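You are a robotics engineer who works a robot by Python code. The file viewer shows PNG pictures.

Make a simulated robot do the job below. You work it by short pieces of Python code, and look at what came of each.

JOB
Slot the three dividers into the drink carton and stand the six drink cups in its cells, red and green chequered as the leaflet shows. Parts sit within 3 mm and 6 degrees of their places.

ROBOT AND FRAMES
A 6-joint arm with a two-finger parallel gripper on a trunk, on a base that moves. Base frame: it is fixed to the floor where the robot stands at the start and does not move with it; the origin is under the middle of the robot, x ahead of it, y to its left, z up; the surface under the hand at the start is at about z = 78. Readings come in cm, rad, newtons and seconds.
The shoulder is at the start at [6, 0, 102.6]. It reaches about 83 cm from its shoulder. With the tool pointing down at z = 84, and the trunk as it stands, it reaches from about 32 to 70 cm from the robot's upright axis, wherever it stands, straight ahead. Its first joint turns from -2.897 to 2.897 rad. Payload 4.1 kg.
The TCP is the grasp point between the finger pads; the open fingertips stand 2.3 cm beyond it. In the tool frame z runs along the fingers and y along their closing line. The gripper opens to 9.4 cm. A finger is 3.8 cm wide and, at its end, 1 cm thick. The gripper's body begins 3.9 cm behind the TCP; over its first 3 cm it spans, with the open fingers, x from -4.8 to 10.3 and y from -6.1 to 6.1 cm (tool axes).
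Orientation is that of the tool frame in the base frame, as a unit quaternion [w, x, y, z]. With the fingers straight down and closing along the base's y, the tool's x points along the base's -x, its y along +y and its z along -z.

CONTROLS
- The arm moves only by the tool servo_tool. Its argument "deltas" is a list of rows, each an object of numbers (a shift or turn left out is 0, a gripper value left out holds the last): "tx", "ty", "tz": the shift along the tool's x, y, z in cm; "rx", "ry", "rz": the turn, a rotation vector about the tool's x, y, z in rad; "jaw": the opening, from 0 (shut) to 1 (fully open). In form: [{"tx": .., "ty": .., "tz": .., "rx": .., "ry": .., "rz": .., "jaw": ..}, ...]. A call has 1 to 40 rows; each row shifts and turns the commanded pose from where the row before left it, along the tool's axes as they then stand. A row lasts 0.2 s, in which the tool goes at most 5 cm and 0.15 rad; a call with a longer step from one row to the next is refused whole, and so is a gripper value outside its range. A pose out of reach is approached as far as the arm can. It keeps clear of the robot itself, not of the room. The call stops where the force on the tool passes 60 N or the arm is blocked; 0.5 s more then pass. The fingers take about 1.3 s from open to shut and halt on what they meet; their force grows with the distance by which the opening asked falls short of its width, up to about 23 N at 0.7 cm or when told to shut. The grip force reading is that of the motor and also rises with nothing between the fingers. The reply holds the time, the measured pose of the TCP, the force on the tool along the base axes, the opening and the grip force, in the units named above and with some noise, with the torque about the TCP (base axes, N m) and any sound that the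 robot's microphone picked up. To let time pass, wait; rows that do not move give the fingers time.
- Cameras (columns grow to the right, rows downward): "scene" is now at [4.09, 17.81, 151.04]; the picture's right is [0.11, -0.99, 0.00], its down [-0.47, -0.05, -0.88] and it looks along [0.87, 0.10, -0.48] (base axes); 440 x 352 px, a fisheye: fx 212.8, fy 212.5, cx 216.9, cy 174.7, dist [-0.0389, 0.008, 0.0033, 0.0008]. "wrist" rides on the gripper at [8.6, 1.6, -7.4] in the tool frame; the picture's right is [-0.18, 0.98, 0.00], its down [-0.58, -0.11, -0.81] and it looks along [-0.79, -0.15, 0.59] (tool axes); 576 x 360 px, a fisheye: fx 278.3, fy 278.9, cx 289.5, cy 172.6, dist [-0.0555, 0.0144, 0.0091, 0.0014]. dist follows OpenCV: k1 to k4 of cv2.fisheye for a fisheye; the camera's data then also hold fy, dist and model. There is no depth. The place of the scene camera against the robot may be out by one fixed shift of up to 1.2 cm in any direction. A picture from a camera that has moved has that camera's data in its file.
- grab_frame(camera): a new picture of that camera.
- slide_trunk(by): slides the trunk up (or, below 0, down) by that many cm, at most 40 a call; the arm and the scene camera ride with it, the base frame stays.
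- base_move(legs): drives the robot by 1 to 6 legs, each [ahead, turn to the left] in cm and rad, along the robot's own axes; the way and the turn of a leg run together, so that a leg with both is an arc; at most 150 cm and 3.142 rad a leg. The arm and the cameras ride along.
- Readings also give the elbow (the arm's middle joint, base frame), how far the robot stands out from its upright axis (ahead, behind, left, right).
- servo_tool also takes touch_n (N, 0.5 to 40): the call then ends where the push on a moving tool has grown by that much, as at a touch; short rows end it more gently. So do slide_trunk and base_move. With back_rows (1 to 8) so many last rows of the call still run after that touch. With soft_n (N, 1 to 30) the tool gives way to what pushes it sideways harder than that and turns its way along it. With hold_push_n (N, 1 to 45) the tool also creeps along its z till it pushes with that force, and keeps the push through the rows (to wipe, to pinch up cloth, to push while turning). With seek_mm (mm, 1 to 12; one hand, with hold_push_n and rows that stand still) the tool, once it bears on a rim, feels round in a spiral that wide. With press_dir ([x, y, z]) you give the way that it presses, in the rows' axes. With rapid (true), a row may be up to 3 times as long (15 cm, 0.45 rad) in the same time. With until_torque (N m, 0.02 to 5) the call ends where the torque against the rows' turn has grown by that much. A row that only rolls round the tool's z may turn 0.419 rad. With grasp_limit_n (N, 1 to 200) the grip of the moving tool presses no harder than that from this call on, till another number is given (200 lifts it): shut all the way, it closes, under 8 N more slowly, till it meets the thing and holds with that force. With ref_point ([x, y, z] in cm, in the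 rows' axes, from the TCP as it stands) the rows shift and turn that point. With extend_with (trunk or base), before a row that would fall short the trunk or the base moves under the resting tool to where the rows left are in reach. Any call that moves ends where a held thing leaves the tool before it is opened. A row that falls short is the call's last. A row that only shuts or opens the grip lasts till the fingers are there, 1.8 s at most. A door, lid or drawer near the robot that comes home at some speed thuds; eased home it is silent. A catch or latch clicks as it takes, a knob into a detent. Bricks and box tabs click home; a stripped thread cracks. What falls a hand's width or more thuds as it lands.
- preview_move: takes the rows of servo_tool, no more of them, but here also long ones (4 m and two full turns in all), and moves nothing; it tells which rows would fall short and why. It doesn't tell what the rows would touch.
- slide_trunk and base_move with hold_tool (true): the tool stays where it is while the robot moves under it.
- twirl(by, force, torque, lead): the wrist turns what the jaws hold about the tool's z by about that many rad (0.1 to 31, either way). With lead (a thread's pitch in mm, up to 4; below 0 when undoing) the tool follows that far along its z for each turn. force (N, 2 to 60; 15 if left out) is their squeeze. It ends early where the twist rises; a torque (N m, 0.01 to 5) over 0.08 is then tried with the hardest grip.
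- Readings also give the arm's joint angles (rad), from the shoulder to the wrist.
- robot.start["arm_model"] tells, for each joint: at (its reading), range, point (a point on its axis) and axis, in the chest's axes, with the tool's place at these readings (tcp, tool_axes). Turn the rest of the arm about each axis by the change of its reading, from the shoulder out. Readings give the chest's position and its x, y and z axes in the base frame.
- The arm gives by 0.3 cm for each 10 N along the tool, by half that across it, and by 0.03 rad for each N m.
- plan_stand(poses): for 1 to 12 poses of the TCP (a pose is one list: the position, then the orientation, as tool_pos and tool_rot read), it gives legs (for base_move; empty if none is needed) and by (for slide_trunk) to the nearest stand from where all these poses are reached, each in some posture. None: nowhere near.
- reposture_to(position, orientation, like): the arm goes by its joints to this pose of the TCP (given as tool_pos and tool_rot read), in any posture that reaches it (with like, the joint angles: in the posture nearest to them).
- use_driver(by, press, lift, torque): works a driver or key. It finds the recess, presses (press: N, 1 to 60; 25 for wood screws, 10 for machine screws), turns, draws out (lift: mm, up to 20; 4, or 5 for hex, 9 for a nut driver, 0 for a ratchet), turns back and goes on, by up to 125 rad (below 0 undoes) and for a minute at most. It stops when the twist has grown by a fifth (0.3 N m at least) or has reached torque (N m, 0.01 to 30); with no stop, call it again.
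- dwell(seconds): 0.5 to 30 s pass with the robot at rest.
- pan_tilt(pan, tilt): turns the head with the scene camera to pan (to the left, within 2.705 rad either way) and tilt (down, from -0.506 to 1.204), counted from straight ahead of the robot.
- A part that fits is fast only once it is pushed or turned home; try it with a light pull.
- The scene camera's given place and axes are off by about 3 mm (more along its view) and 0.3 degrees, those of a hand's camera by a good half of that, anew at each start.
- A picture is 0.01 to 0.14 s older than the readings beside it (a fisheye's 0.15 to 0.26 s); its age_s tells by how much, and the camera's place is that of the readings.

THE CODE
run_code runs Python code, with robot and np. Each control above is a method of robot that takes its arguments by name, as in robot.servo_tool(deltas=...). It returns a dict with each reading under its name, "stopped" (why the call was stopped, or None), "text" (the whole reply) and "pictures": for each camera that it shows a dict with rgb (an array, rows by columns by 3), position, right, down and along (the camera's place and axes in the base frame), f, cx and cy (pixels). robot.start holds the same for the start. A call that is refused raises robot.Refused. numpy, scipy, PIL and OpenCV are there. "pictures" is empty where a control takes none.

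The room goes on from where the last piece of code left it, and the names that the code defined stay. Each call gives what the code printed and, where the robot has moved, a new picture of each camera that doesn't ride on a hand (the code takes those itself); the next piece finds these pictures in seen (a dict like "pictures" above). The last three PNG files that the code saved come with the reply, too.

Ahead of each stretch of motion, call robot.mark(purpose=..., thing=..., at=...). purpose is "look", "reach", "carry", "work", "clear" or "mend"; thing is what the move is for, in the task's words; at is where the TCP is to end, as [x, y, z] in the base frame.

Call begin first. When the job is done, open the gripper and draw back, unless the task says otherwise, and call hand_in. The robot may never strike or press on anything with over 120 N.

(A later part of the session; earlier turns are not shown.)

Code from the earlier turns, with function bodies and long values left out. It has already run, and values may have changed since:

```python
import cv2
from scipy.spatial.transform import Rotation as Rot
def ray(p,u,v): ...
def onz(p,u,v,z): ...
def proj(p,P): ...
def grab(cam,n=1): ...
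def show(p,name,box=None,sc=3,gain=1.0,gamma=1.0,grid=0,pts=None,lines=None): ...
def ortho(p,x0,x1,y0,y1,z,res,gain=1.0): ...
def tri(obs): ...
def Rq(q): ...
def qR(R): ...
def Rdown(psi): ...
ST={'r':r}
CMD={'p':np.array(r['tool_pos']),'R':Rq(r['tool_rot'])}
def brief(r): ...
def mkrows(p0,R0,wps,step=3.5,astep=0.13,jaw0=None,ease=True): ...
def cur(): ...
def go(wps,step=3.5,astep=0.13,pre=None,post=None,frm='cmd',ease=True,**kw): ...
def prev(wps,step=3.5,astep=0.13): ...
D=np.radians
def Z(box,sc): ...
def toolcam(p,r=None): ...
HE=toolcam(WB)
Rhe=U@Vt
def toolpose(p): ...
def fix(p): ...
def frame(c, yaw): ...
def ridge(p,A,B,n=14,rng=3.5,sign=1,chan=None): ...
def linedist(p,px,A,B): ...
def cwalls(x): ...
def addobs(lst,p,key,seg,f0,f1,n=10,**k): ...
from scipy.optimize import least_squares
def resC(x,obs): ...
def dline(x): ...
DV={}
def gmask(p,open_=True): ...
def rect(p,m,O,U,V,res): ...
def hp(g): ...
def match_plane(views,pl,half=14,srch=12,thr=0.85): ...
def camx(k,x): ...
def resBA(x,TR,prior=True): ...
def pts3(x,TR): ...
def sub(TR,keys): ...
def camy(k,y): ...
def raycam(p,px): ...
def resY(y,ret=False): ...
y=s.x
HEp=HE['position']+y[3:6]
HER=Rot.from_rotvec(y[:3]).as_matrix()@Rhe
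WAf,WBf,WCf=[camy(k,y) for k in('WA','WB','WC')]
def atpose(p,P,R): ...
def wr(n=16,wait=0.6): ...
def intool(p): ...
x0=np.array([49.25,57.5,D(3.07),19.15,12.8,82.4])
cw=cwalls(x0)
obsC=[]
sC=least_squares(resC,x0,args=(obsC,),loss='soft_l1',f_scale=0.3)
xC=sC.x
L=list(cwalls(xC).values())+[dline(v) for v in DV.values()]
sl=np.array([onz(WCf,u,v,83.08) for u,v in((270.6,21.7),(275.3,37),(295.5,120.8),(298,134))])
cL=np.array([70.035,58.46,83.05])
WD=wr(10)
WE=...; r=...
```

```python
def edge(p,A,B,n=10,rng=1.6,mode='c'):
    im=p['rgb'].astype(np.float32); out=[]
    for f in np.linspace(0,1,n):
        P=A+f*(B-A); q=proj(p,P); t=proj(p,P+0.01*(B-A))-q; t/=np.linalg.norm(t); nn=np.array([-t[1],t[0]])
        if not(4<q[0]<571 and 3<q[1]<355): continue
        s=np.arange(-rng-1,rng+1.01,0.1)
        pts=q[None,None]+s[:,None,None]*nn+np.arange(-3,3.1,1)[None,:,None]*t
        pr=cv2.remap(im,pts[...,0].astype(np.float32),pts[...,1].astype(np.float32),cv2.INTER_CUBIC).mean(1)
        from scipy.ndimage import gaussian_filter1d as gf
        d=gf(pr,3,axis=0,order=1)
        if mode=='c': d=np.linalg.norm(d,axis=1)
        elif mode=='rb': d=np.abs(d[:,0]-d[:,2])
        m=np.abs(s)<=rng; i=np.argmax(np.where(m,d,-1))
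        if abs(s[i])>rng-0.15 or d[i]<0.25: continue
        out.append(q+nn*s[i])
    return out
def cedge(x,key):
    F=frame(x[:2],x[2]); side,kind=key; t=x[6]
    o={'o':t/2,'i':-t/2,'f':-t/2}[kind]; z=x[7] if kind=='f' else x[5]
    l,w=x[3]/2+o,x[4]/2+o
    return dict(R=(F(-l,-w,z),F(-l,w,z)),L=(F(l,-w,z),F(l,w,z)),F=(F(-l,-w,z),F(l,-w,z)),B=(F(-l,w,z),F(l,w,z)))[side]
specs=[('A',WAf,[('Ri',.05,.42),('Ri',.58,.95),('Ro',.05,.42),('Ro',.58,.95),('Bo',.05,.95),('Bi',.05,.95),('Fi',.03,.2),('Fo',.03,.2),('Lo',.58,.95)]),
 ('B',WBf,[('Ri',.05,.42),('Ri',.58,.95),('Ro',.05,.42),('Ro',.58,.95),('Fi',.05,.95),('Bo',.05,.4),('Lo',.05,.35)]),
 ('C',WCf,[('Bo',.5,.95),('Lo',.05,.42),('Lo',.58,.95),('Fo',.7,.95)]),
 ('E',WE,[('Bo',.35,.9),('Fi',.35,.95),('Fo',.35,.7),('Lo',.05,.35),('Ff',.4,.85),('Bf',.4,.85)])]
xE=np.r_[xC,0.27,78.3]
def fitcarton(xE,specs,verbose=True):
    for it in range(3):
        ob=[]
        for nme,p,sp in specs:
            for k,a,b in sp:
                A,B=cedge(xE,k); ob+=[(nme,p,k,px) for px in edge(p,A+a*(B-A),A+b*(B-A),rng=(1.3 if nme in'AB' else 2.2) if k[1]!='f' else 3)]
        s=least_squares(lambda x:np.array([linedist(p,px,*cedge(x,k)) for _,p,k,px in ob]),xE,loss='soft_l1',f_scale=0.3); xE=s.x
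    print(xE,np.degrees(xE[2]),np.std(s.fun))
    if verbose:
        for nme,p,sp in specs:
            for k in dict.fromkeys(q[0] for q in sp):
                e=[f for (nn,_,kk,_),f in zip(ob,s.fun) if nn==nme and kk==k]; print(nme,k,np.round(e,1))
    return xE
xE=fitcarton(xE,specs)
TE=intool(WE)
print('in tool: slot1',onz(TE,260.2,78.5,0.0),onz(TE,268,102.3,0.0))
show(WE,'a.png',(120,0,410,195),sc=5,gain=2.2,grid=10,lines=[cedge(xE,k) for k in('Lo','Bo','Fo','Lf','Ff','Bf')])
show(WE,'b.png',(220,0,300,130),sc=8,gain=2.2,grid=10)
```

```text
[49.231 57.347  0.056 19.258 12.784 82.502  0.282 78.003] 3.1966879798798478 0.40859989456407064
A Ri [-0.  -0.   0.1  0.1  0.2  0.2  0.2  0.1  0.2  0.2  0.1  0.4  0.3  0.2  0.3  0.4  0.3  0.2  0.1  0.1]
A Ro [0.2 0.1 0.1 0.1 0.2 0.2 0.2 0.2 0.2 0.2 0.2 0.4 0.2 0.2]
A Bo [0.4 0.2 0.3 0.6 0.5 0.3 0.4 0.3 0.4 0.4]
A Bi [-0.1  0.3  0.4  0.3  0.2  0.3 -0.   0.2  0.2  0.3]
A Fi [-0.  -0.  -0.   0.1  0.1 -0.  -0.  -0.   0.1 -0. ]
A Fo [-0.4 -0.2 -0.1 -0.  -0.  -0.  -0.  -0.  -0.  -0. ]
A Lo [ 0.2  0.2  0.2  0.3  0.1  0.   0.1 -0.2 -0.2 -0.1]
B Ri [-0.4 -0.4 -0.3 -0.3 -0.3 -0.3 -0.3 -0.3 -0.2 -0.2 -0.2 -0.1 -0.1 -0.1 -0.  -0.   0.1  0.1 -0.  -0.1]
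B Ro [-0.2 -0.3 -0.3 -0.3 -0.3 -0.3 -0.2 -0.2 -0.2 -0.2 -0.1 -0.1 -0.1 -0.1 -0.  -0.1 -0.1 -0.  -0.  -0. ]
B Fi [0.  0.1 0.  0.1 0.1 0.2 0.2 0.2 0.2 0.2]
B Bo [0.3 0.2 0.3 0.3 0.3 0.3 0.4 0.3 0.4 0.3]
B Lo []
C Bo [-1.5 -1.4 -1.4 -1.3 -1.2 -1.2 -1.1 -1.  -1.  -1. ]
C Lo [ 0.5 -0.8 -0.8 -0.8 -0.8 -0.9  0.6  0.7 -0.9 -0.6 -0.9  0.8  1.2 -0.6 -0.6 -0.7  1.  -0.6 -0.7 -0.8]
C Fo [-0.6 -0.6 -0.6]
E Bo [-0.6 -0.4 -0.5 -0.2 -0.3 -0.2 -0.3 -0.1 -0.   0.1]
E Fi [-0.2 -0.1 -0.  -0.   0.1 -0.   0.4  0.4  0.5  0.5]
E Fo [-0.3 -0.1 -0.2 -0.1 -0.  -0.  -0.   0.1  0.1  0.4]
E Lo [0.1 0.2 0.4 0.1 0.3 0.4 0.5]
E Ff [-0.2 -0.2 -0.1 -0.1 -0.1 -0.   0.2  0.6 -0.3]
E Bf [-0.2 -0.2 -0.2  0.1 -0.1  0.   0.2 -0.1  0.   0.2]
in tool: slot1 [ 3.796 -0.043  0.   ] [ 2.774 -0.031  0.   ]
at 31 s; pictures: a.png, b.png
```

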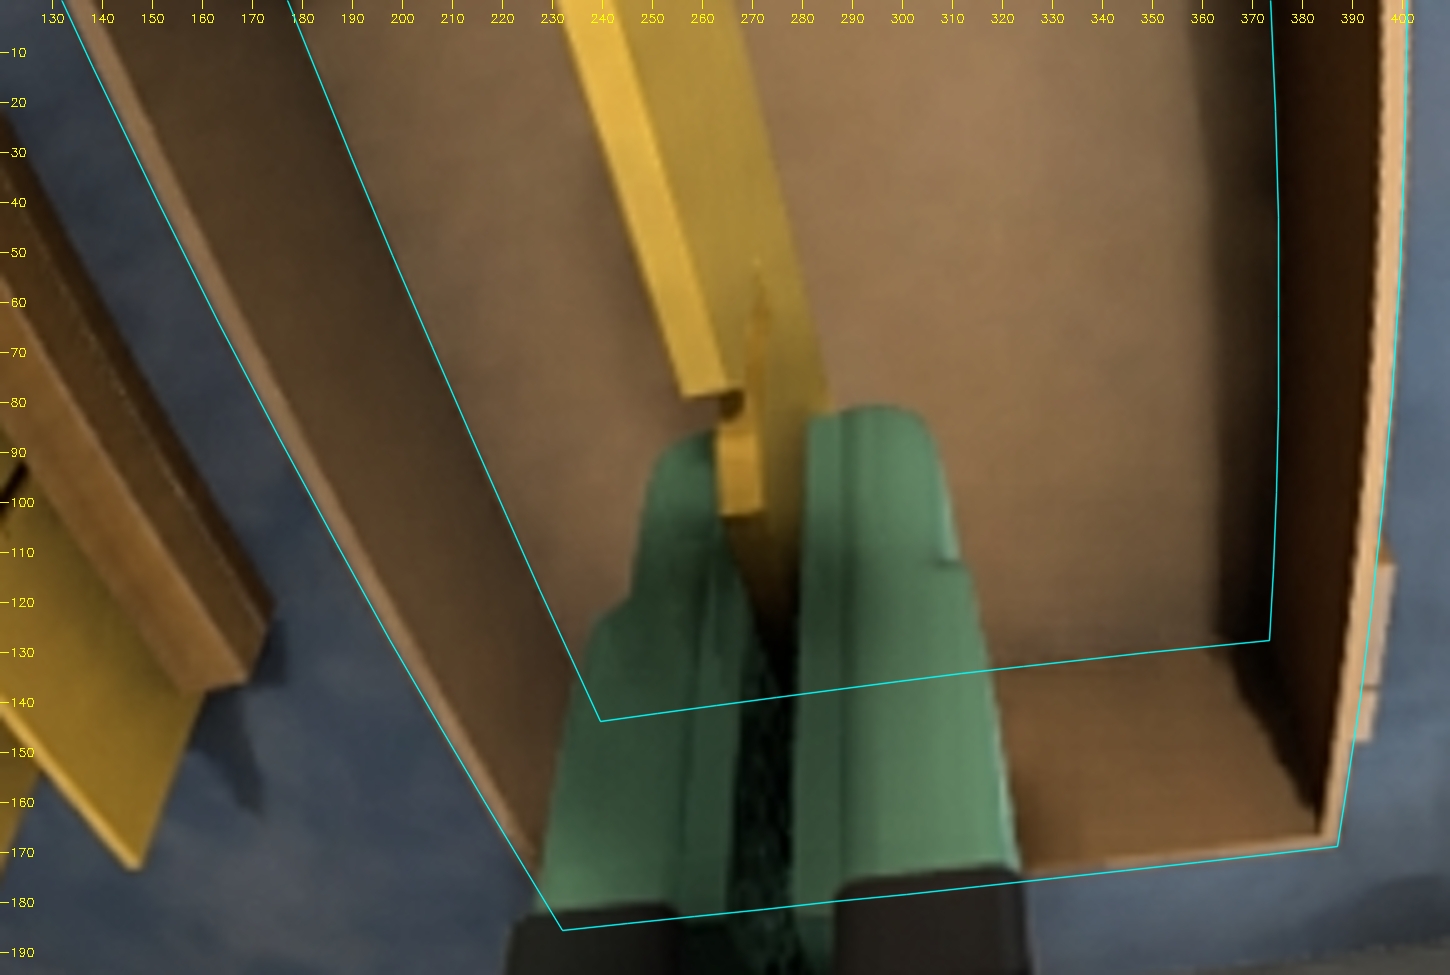

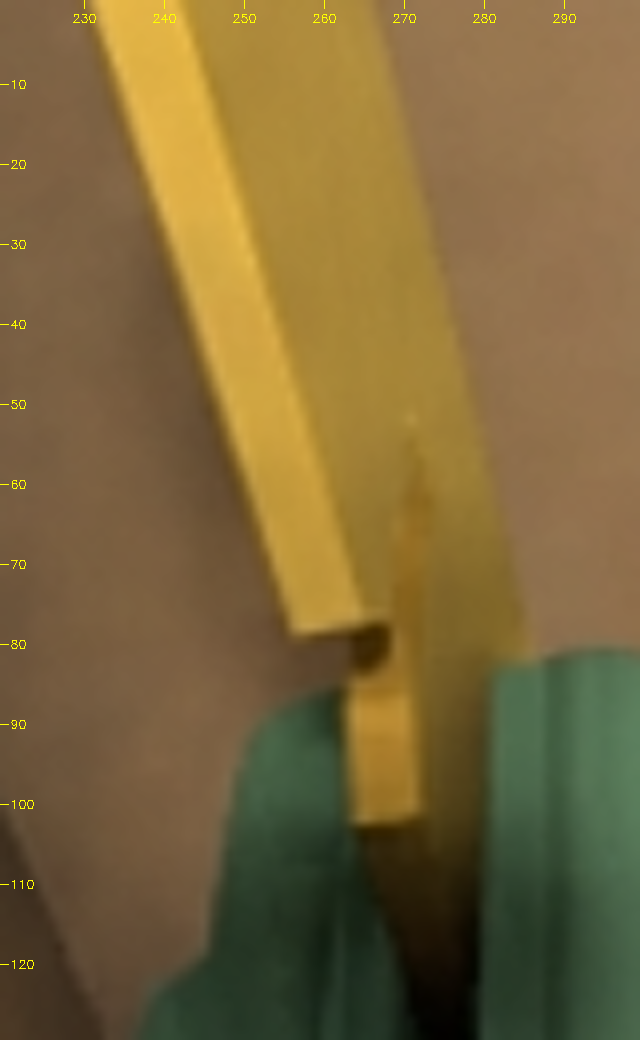

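```python
robot.mark(purpose='carry',thing='long divider',at=[49.2,57.42,82.55])
r=go([([49.27,57.38,87.5],Rdown(D(93.07))),([49.27,57.38,82.4],None)],step=0.4,touch_n=5,ease=False)
WF=wr(12); brief(ST['r'])
show(WF,'a.png',sc=2.7,gain=1.6,grid=20)
```

```text
t 34.7 pos [49.2, 57.31, 82.55] psi 93.24 z [ 0.    -0.006 -1.   ] F [0.1, 0.8, 0.4] T [0.02, 0.0, -0.01] gap 0.21 22.7 stop stopped in row 15: the force on the tool changed by as much as was asked; the commanded pose now lies on the row's line, as far along as the tool got
   q [-0.836, 0.642, 0.0, 1.871, -0.005, 0.632, -0.742] elbow [34.58, 40.19, 125.58] chest [14.92, 22.94, 102.75]
t 35.3 pos [49.2, 57.31, 82.55] psi 93.24 z [ 0.    -0.006 -1.   ] F [0.1, 0.0, 0.3] T [0.01, 0.02, -0.05] gap 0.21 23.0 stop None
   q [-0.836, 0.642, 0.0, 1.871, -0.005, 0.632, -0.742] elbow [34.58, 40.19, 125.58] chest [14.92, 22.94, 102.75]
at 35 s; pictures: scene, a.png
```

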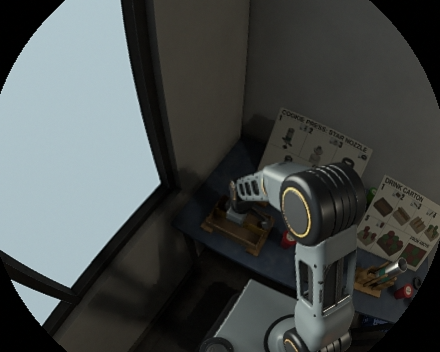

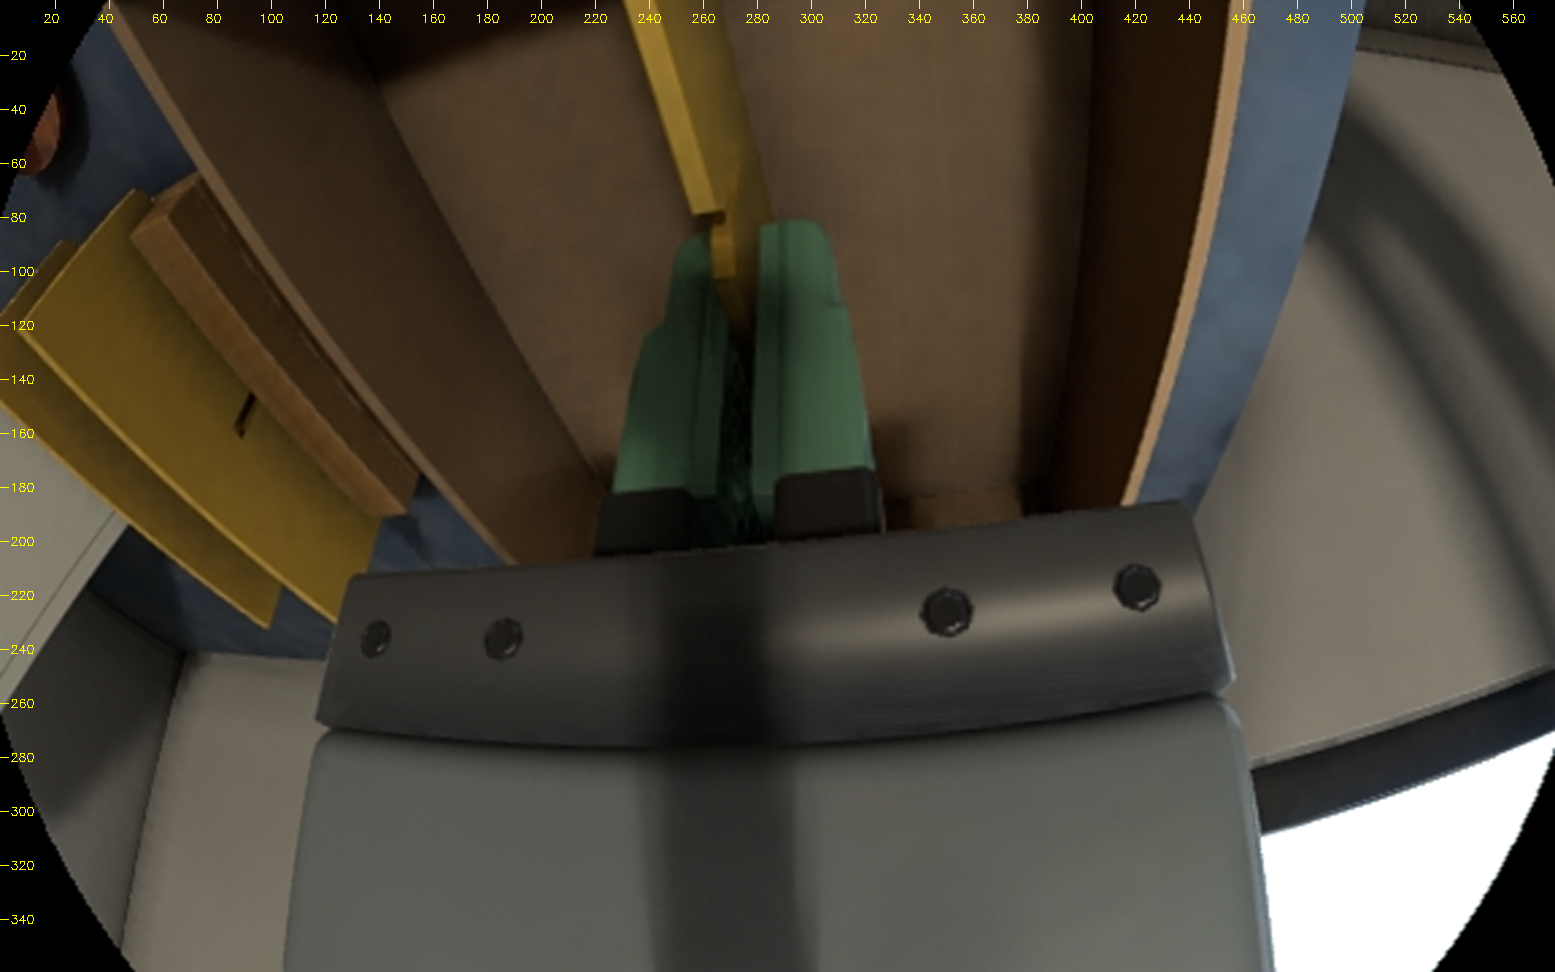

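```python
CMD['p']=np.array([49.27,57.38,82.55]); CMD['R']=Rdown(D(93.07))
def dbox(c,yaw,L,z0,z1,t=0.28):
    F=frame(c,yaw); out=[]
    for b in(-t/2,t/2):
        out+=[(F(-L/2,b,z1),F(L/2,b,z1))]
    out+=[(F(-L/2,-t/2,z1),F(-L/2,-t/2,z0)),(F(L/2,-t/2,z1),F(L/2,-t/2,z0)),(F(-L/2,-t/2,z1),F(-L/2,t/2,z1)),(F(L/2,-t/2,z1),F(L/2,t/2,z1)),(F(0,-t/2,z1-2.0),F(0,-t/2,z1-3.6))]
    return out
L=dbox([66.23,58.14],D(3.15),12.25,78.65,83.1)+dbox([62.43,57.96],D(3.15),12.25,78.65,83.1)
show(WE,'a.png',(20,15,185,190),sc=7,gain=2.2,grid=10,lines=L)
show(WE,'b.png',(20,15,185,190),sc=7,gain=2.2,grid=10)
show(WF,'c.png',(0,55,165,245),sc=6,gain=2.2,grid=10,lines=L)
```

```text
at 35 s; pictures: a.png, b.png, c.png
```

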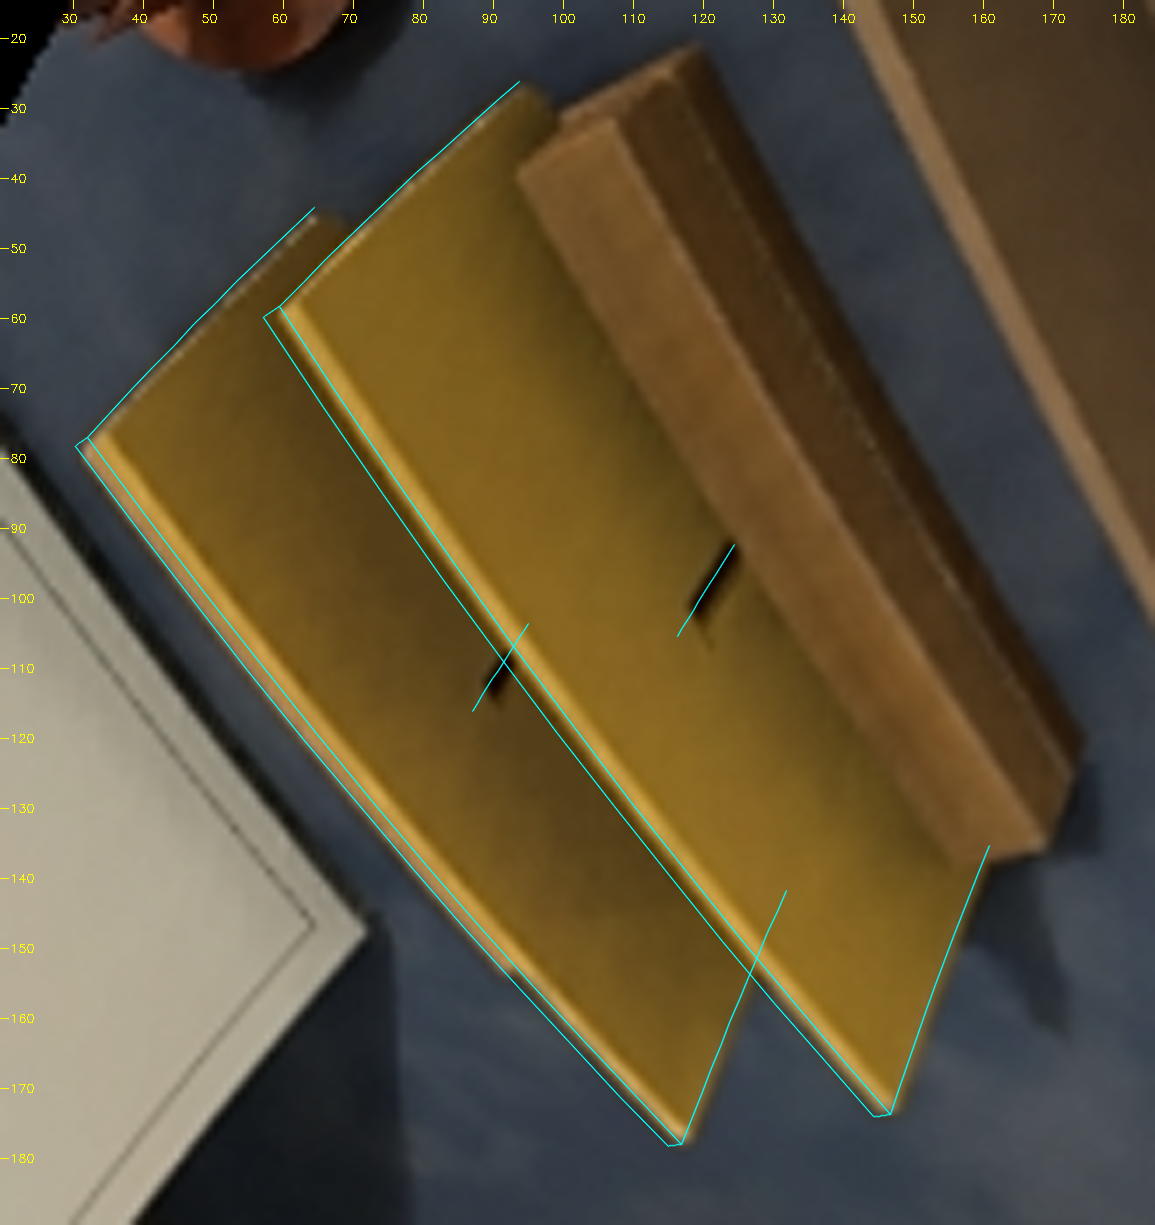

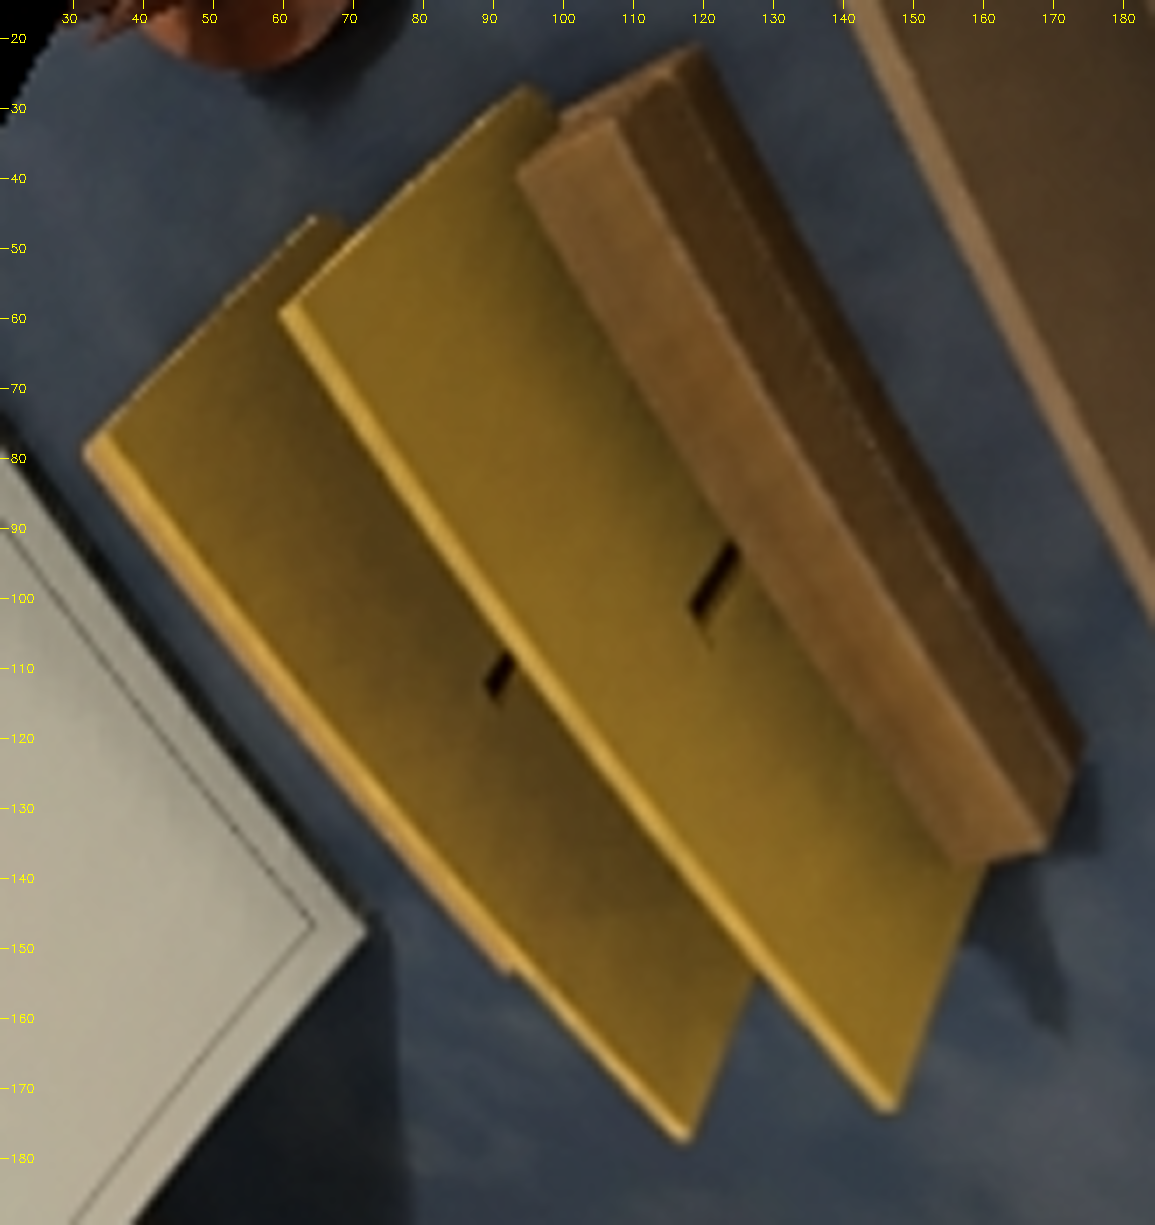

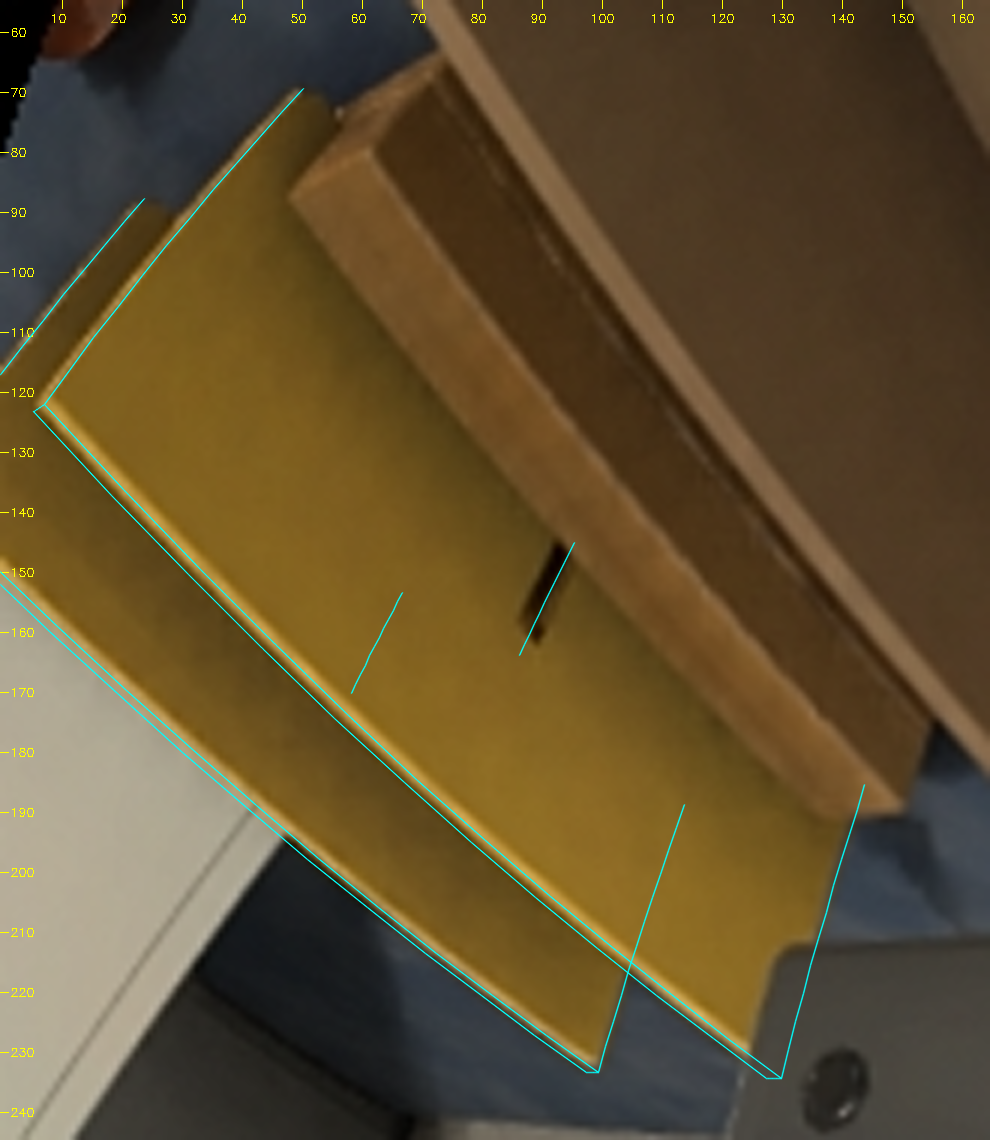

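```python
robot.mark(purpose='clear',thing='long divider',at=[49.27,57.38,86.5])
r=robot.servo_tool(deltas=[dict(jaw=0.17)]); ST['r']=r; brief(r)
Ff=frame([62.38,57.96],D(3.15)); gF=Ff(3.15,0,83.08)
robot.mark(purpose='reach',thing='short divider',at=list(gF))
r=go([([49.27,57.38,85.6],None),([50.5,57.8,87.3],None),(gF+[0,0,4.2],Rdown(D(93.1)))],step=2.5)
WG=wr(20); brief(ST['r'])
L=dbox([62.43,57.96],D(3.15),12.25,78.65,83.1)+[cedge(xE,k) for k in('Lo','Bo','Fo')]
show(WG,'a.png',sc=2.7,gain=1.6,grid=20,lines=L)
show(WG,'b.png',(230,0,340,150),sc=8,gain=2,grid=10)
```

```text
t 35.8 pos [49.2, 57.33, 82.54] psi 93.24 z [ 0.    -0.006 -1.   ] F [-0.3, 0.4, 0.3] T [0.02, 0.02, 0.01] gap 1.61 0.1 stop None
   q [-0.836, 0.642, 0.0, 1.871, -0.005, 0.632, -0.742] elbow [34.58, 40.19, 125.58] chest [14.92, 22.94, 102.75]
t 37.8 pos [62.15, 61.0, 87.27] psi 93.32 z [-0.003 -0.006 -1.   ] F [-0.1, 0.8, -0.8] T [-0.01, 0.03, -0.01] gap 1.61 0.0 stop None
   q [-0.7, 0.852, 0.0, 1.299, -0.003, 0.995, -0.881] elbow [40.17, 40.47, 120.49] chest [14.93, 22.95, 102.75]
t 38.4 pos [62.1, 60.99, 87.29] psi 93.32 z [-0.001 -0.004 -1.   ] F [0.2, -0.2, 1.0] T [0.01, 0.02, -0.01] gap 1.61 0.1 stop None
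   q [-0.7, 0.85, 0.0, 1.302, -0.005, 0.991, -0.881] elbow [40.0, 40.67, 120.43] chest [14.92, 22.94, 102.75]
at 38 s; pictures: scene, a.png, b.png
```

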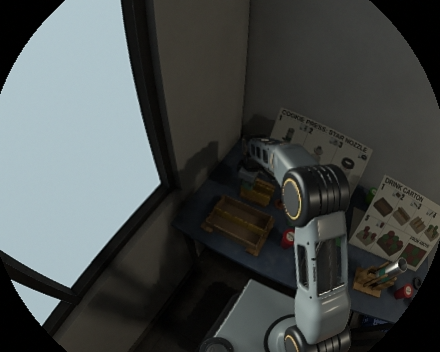

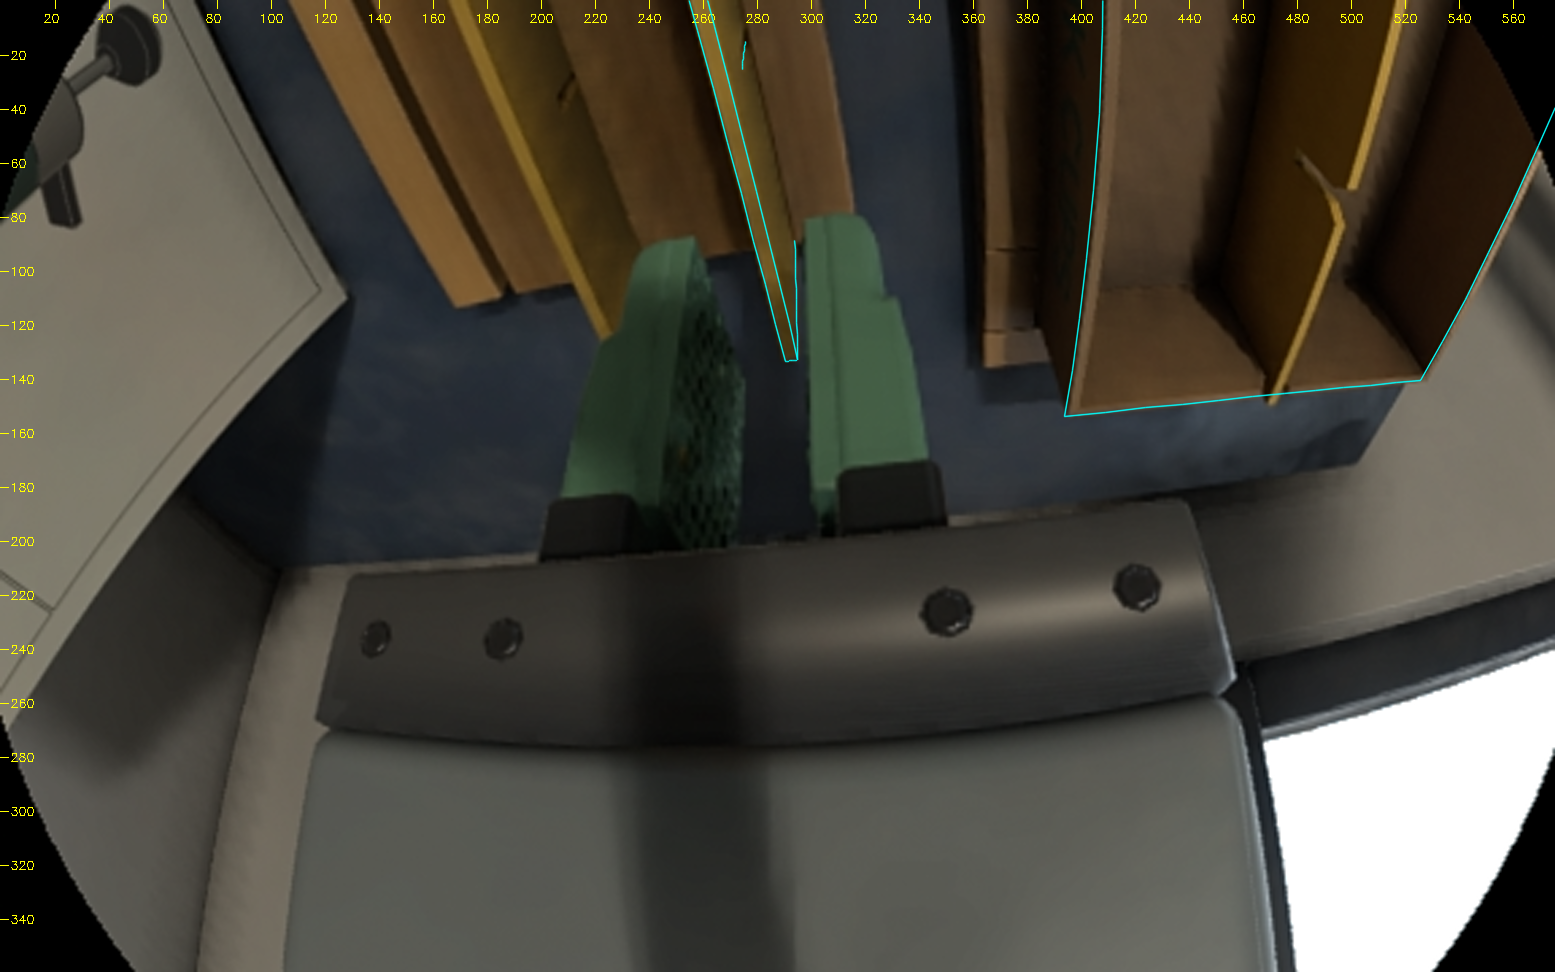

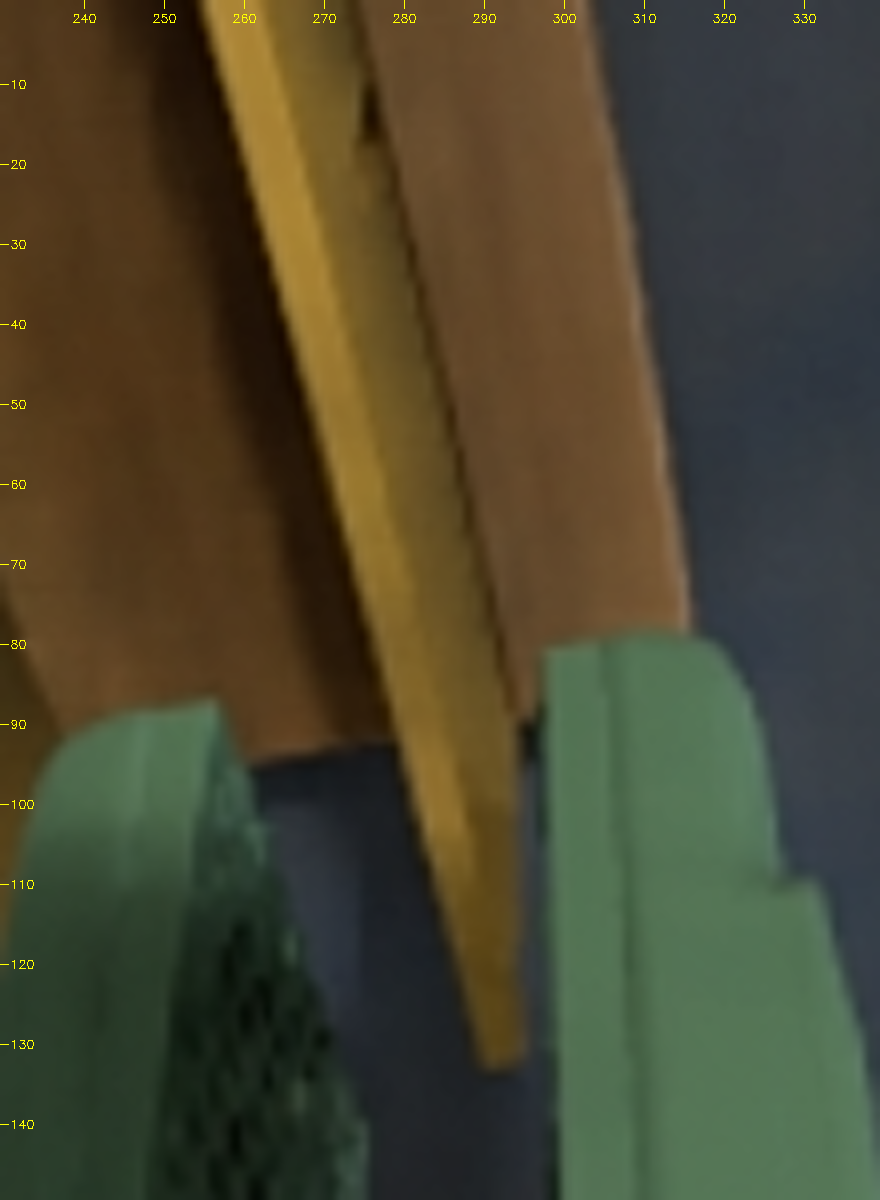

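```python
print('far end',onz(WG,292.7,133.2,83.1),'slot2',onz(WG,500.3,69.5,82.53),onz(WG,496,83,82.53),'tab end',onz(WG,470.5,149.5,82.53))
gF=np.array([62.3,61.15,83.08])
r=go([(gF,Rdown(D(93.0)))],step=2.0)
WH=wr(10,wait=0.5); brief(ST['r'])
r=robot.servo_tool(deltas=[dict(jaw=0)]); ST['r']=r; brief(r)
pg,Rg=cur()
FC=frame(xE[:2],xE[2])
tg=FC(3.12,3.15,82.55)
robot.mark(purpose='carry',thing='short divider',at=list(tg))
r=go([(gF+[0,0,1.5],None)],step=0.8,ease=False)
if not r['stopped']:
    r=go([(gF+[0,0,5.2],None),(gF+[-1.5,0,6.2],Rdown(D(82))),(tg+[1.2,0,6.5],Rdown(D(12))),(tg+[0,0,5.4],Rdown(D(3.1)))],step=3,astep=0.14)
    WI=wr(20); brief(ST['r'])
    L=[cedge(xE,k) for k in('Lo','Bo','Fo','Ro')]+[(FC(-10,0,82.53),FC(10,0,82.53))]
    show(WI,'a.png',sc=2.7,gain=1.6,grid=20,lines=L)
    show(WI,'b.png',(200,0,340,150),sc=8,gain=2,grid=10)
    show(WH,'c.png',(230,30,340,200),sc=7,gain=2.5,grid=10)
```

```text
far end [62.092 64.086 83.1  ] slot2 [48.874 59.923 82.53 ] [48.81  60.984 82.53 ] tab end [48.412 67.515 82.53 ]
t 39.7 pos [62.14, 61.08, 83.2] psi 93.32 z [-0.001 -0.004 -1.   ] F [0.1, 0.9, -1.0] T [-0.04, 0.01, 0.0] gap 1.61 0.1 stop None
   q [-0.698, 0.925, 0.0, 1.299, -0.005, 0.92, -0.881] elbow [40.88, 41.63, 118.53] chest [14.92, 22.94, 102.75]
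t 40.2 pos [62.15, 61.09, 83.18] psi 93.32 z [-0.001 -0.004 -1.   ] F [0.2, -0.6, -0.4] T [0.01, 0.0, -0.01] gap 1.61 0.1 stop None
   q [-0.698, 0.925, 0.0, 1.299, -0.005, 0.92, -0.881] elbow [40.84, 41.68, 118.57] chest [14.92, 22.94, 102.75]
t 41.1 pos [62.14, 61.11, 83.17] psi 93.32 z [-0.001 -0.004 -1.   ] F [-0.4, 0.9, -0.8] T [0.0, 0.0, 0.01] gap 0.24 23.5 stop None
   q [-0.698, 0.927, 0.0, 1.297, -0.005, 0.92, -0.881] elbow [40.84, 41.68, 118.57] chest [14.92, 22.94, 102.75]
t 41.9 pos [62.19, 61.18, 84.71] psi 93.40 z [ 0.004 -0.004 -1.   ] F [0.1, 0.7, -0.6] T [-0.02, -0.01, -0.03] gap 0.23 22.6 stop None
   q [-0.7, 0.897, 0.0, 1.299, -0.005, 0.948, -0.881] elbow [40.49, 41.39, 119.2] chest [14.92, 22.94, 102.75]
t 45.1 pos [52.18, 60.5, 87.81] psi 2.98 z [-0.002 -0.006 -1.   ] F [0.3, -0.7, 0.0] T [0.0, 0.02, -0.01] gap 0.23 23.3 stop None
   q [-0.829, 0.632, 0.0, 1.677, 0.0, 0.836, 0.822] elbow [34.35, 39.52, 125.66] chest [14.92, 22.95, 102.75]
t 45.7 pos [52.2, 60.5, 87.85] psi 3.21 z [ 0.    -0.002 -1.   ] F [0.6, 0.4, -0.1] T [0.0, -0.01, 0.01] gap 0.23 23.0 stop None
   q [-0.829, 0.632, 0.0, 1.676, 0.0, 0.838, 0.819] elbow [34.35, 39.52, 125.66] chest [14.92, 22.94, 102.75]
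at 46 s; pictures: scene, a.png, b.png, c.png
```

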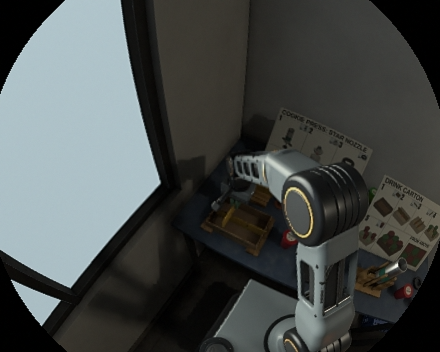

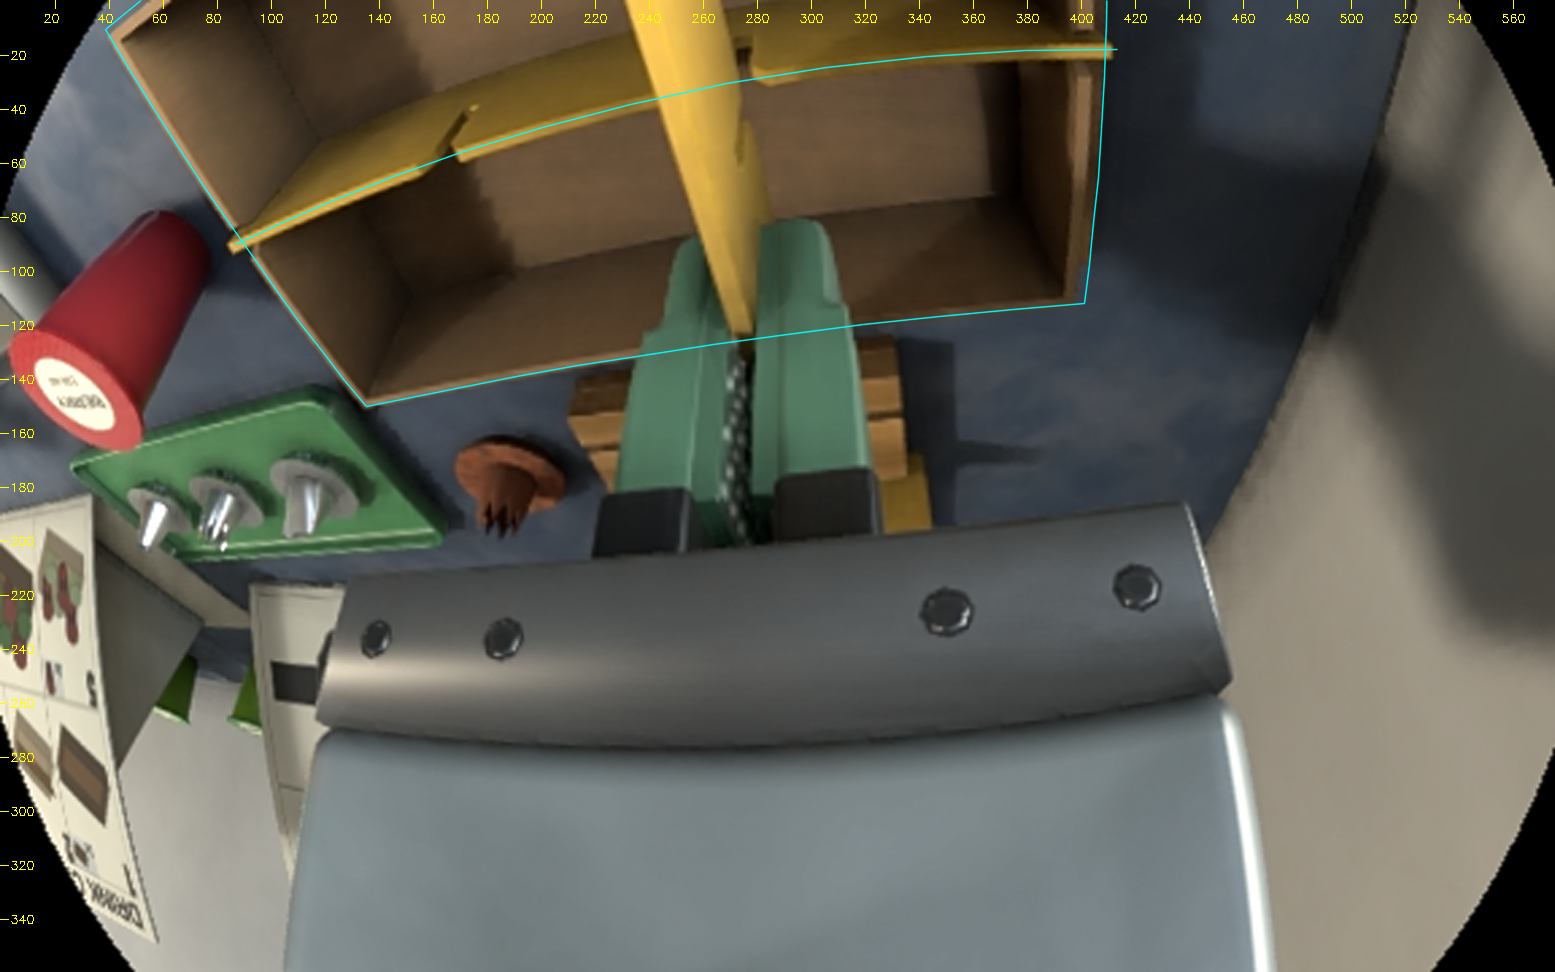

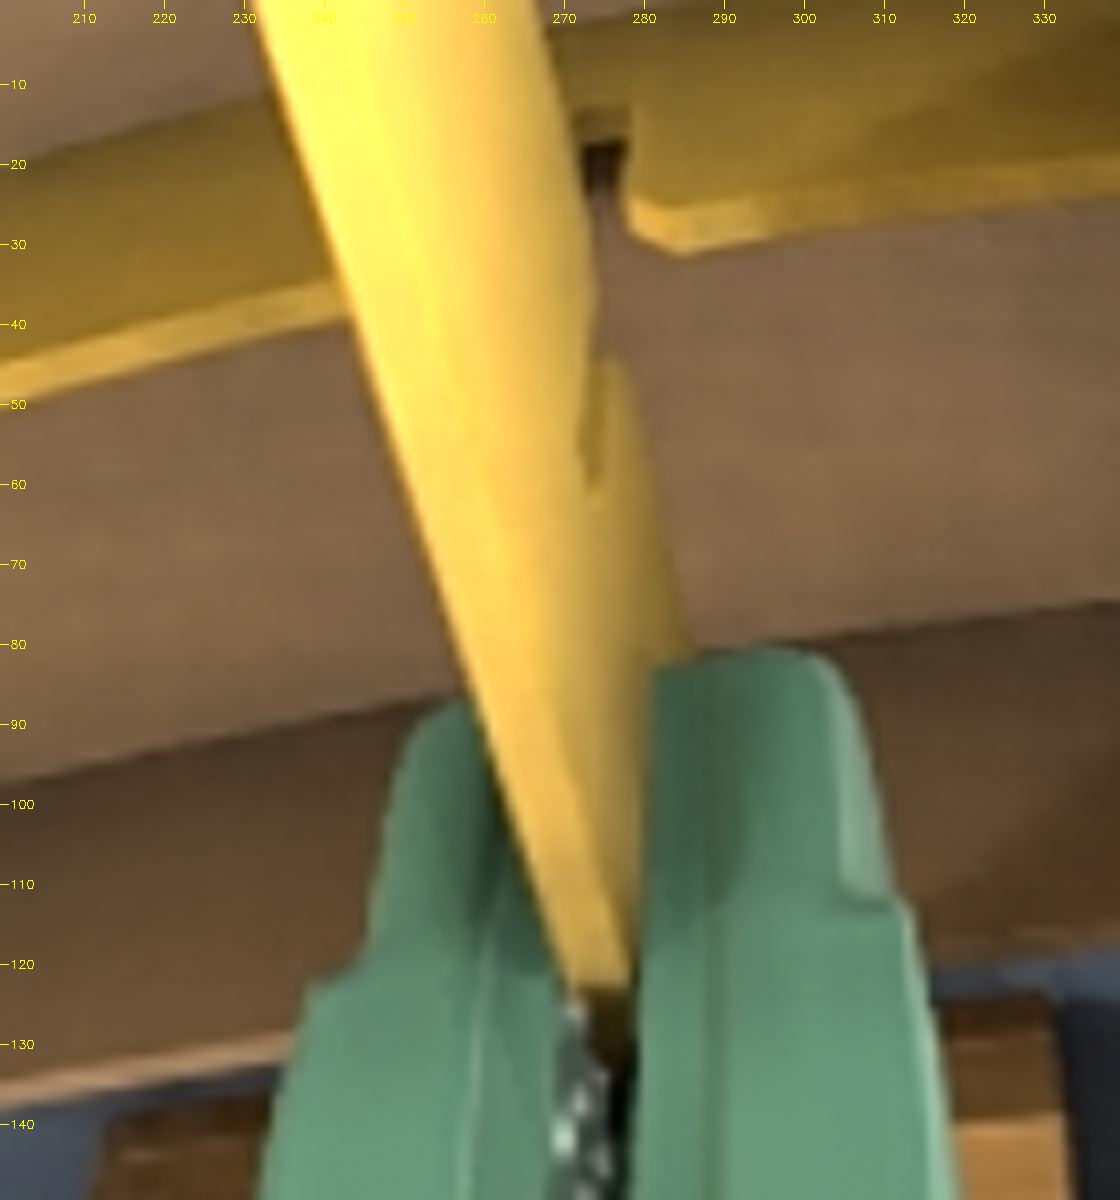

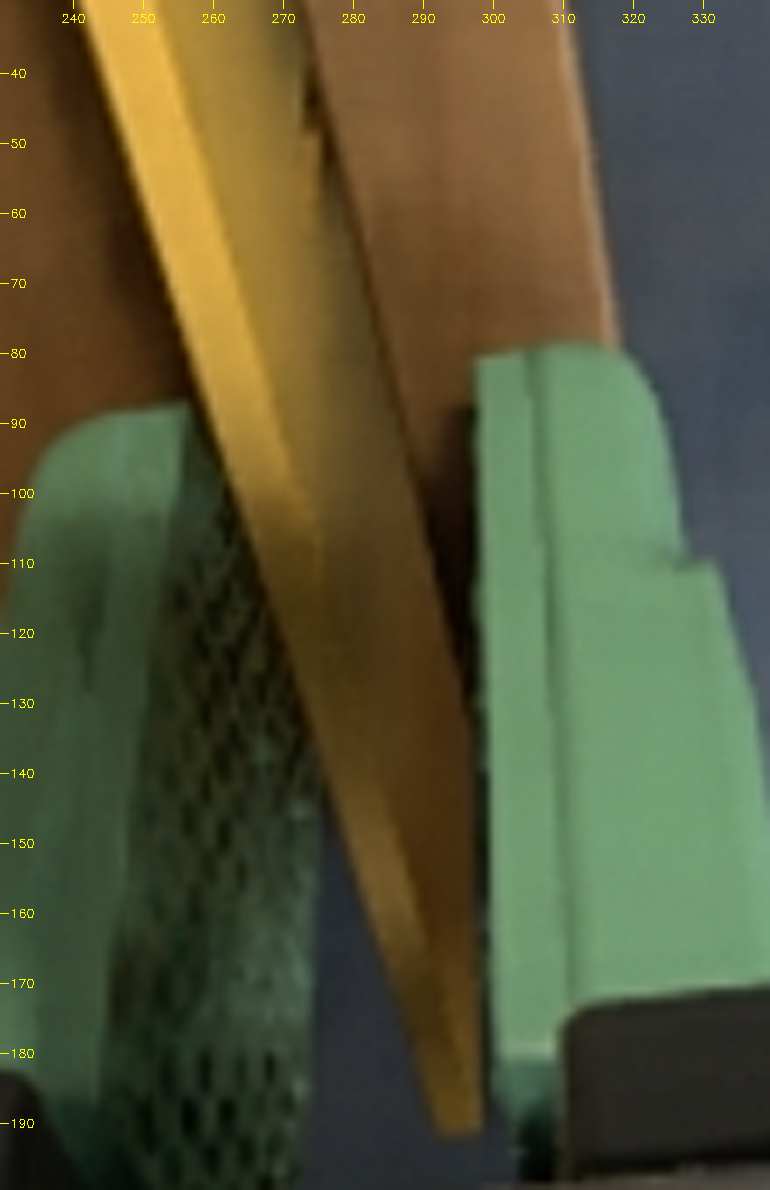

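```python
def fitpose(p,sp,xE,rng=3):
    x=xE.copy()
    for it in range(3):
        ob=[]
        for k,a,b in sp:
            A,B=cedge(x,k); ob+=[(k,px) for px in edge(p,A+a*(B-A),A+b*(B-A),rng=rng if it==0 else 1.8,mode='rb' if k[1]=='o' else 'c')]
        s=least_squares(lambda v:np.array([linedist(p,px,*cedge(np.r_[v,xE[3:]],k)) for k,px in ob]),x[:3],loss='soft_l1',f_scale=0.3); x[:3]=s.x
    print('pose',x[:2],np.degrees(x[2]))
    for k in dict.fromkeys(q[0] for q in sp): print(k,np.round([f for (kk,_),f in zip(ob,s.fun) if kk==k],1))
    return x
xI=fitpose(WI,[('Lo',.55,.95),('Ro',.55,.95),('Bo',.03,.2),('Bo',.85,.97),('Bf',.1,.45),('Bf',.75,.9)],xE)
def loc(P,x): 
    d=P[:2]-x[:2]; return np.array([d@[-np.sin(x[2]),np.cos(x[2])],d@[np.cos(x[2]),np.sin(x[2])]])
for n,(u,v) in dict(s2p=(285,28.6),s1a=(156,63.5),s1b=(170.5,57),tabL=(411.7,18.7),tabR=(85,91),mid=(220,42.7),mid2=(330,22.6)).items(): P=onz(WI,u,v,82.53); print(n,P,loc(P,xI))
TH=intool(WH); print('far end tool',onz(TH,295.4,191.7,WH['tp'][2]-83.1))
TI=intool(WI); print('mouth',onz(TI,274,36,4.5),onz(TI,276.6,44.5,4.5),'slot top',onz(TI,273.5,62.5,2.25))
print('TCP local',loc(WI['tp'],xI))
show(WI,'a.png',(70,0,250,160),sc=8,gain=1.8,grid=10,lines=[cedge(xI,k) for k in('Lo','Bo','Fo','Ro','Bf')])
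show(WI,'b.png',(270,0,430,140),sc=8,gain=2.2,grid=10,lines=[cedge(xI,k) for k in('Lo','Bo','Fo','Ro','Bf')])
```

```text
pose [49.317 57.311] 3.125073412835786
Lo [-0.2 -0.5 -0.3 -0.1 -0.4 -0.3 -0.2 -0.1]
Ro [0.6 0.8 0.6 0.6 0.7 0.7 0.5 0.7 0.9 0.9]
Bo [-0.1 -0.1 -0.1 -0.1 -0.2 -0.3 -0.1 -0.1 -0.2 -0.2 -0.5 -0.3 -0.2 -0.5 -0.4 -0.1 -0.4 -0.3 -0.1 -0.5]
Bf [ 1.5  0.5 -0.4  0.2  0.4  0.2  0.2  0.3  0.3  0.5  0.4  0.4  0.3  0.2  0.1  0.1  0.1  0.3  0.4]
s2p [49.088 60.873 82.53 ] [ 3.569 -0.035]
s1a [49.6  53.52 82.53] [-3.801  0.076]
s1b [49.45  54.559 82.53 ] [-2.756 -0.018]
tabL [48.721 67.242 82.53 ] [ 9.949 -0.054]
tabR [49.822 47.155 82.53 ] [-10.169  -0.049]
mid [49.3   57.526 82.53 ] [ 0.216 -0.006]
mid2 [48.964 63.059 82.53 ] [ 5.758 -0.039]
far end tool [-3.077 -0.073  0.08 ]
mouth [3.152 0.067 4.5  ] [2.673 0.087 4.5  ] slot top [2.998 0.113 2.25 ]
TCP local [3.027 3.052]
at 46 s; pictures: a.png, b.png
```

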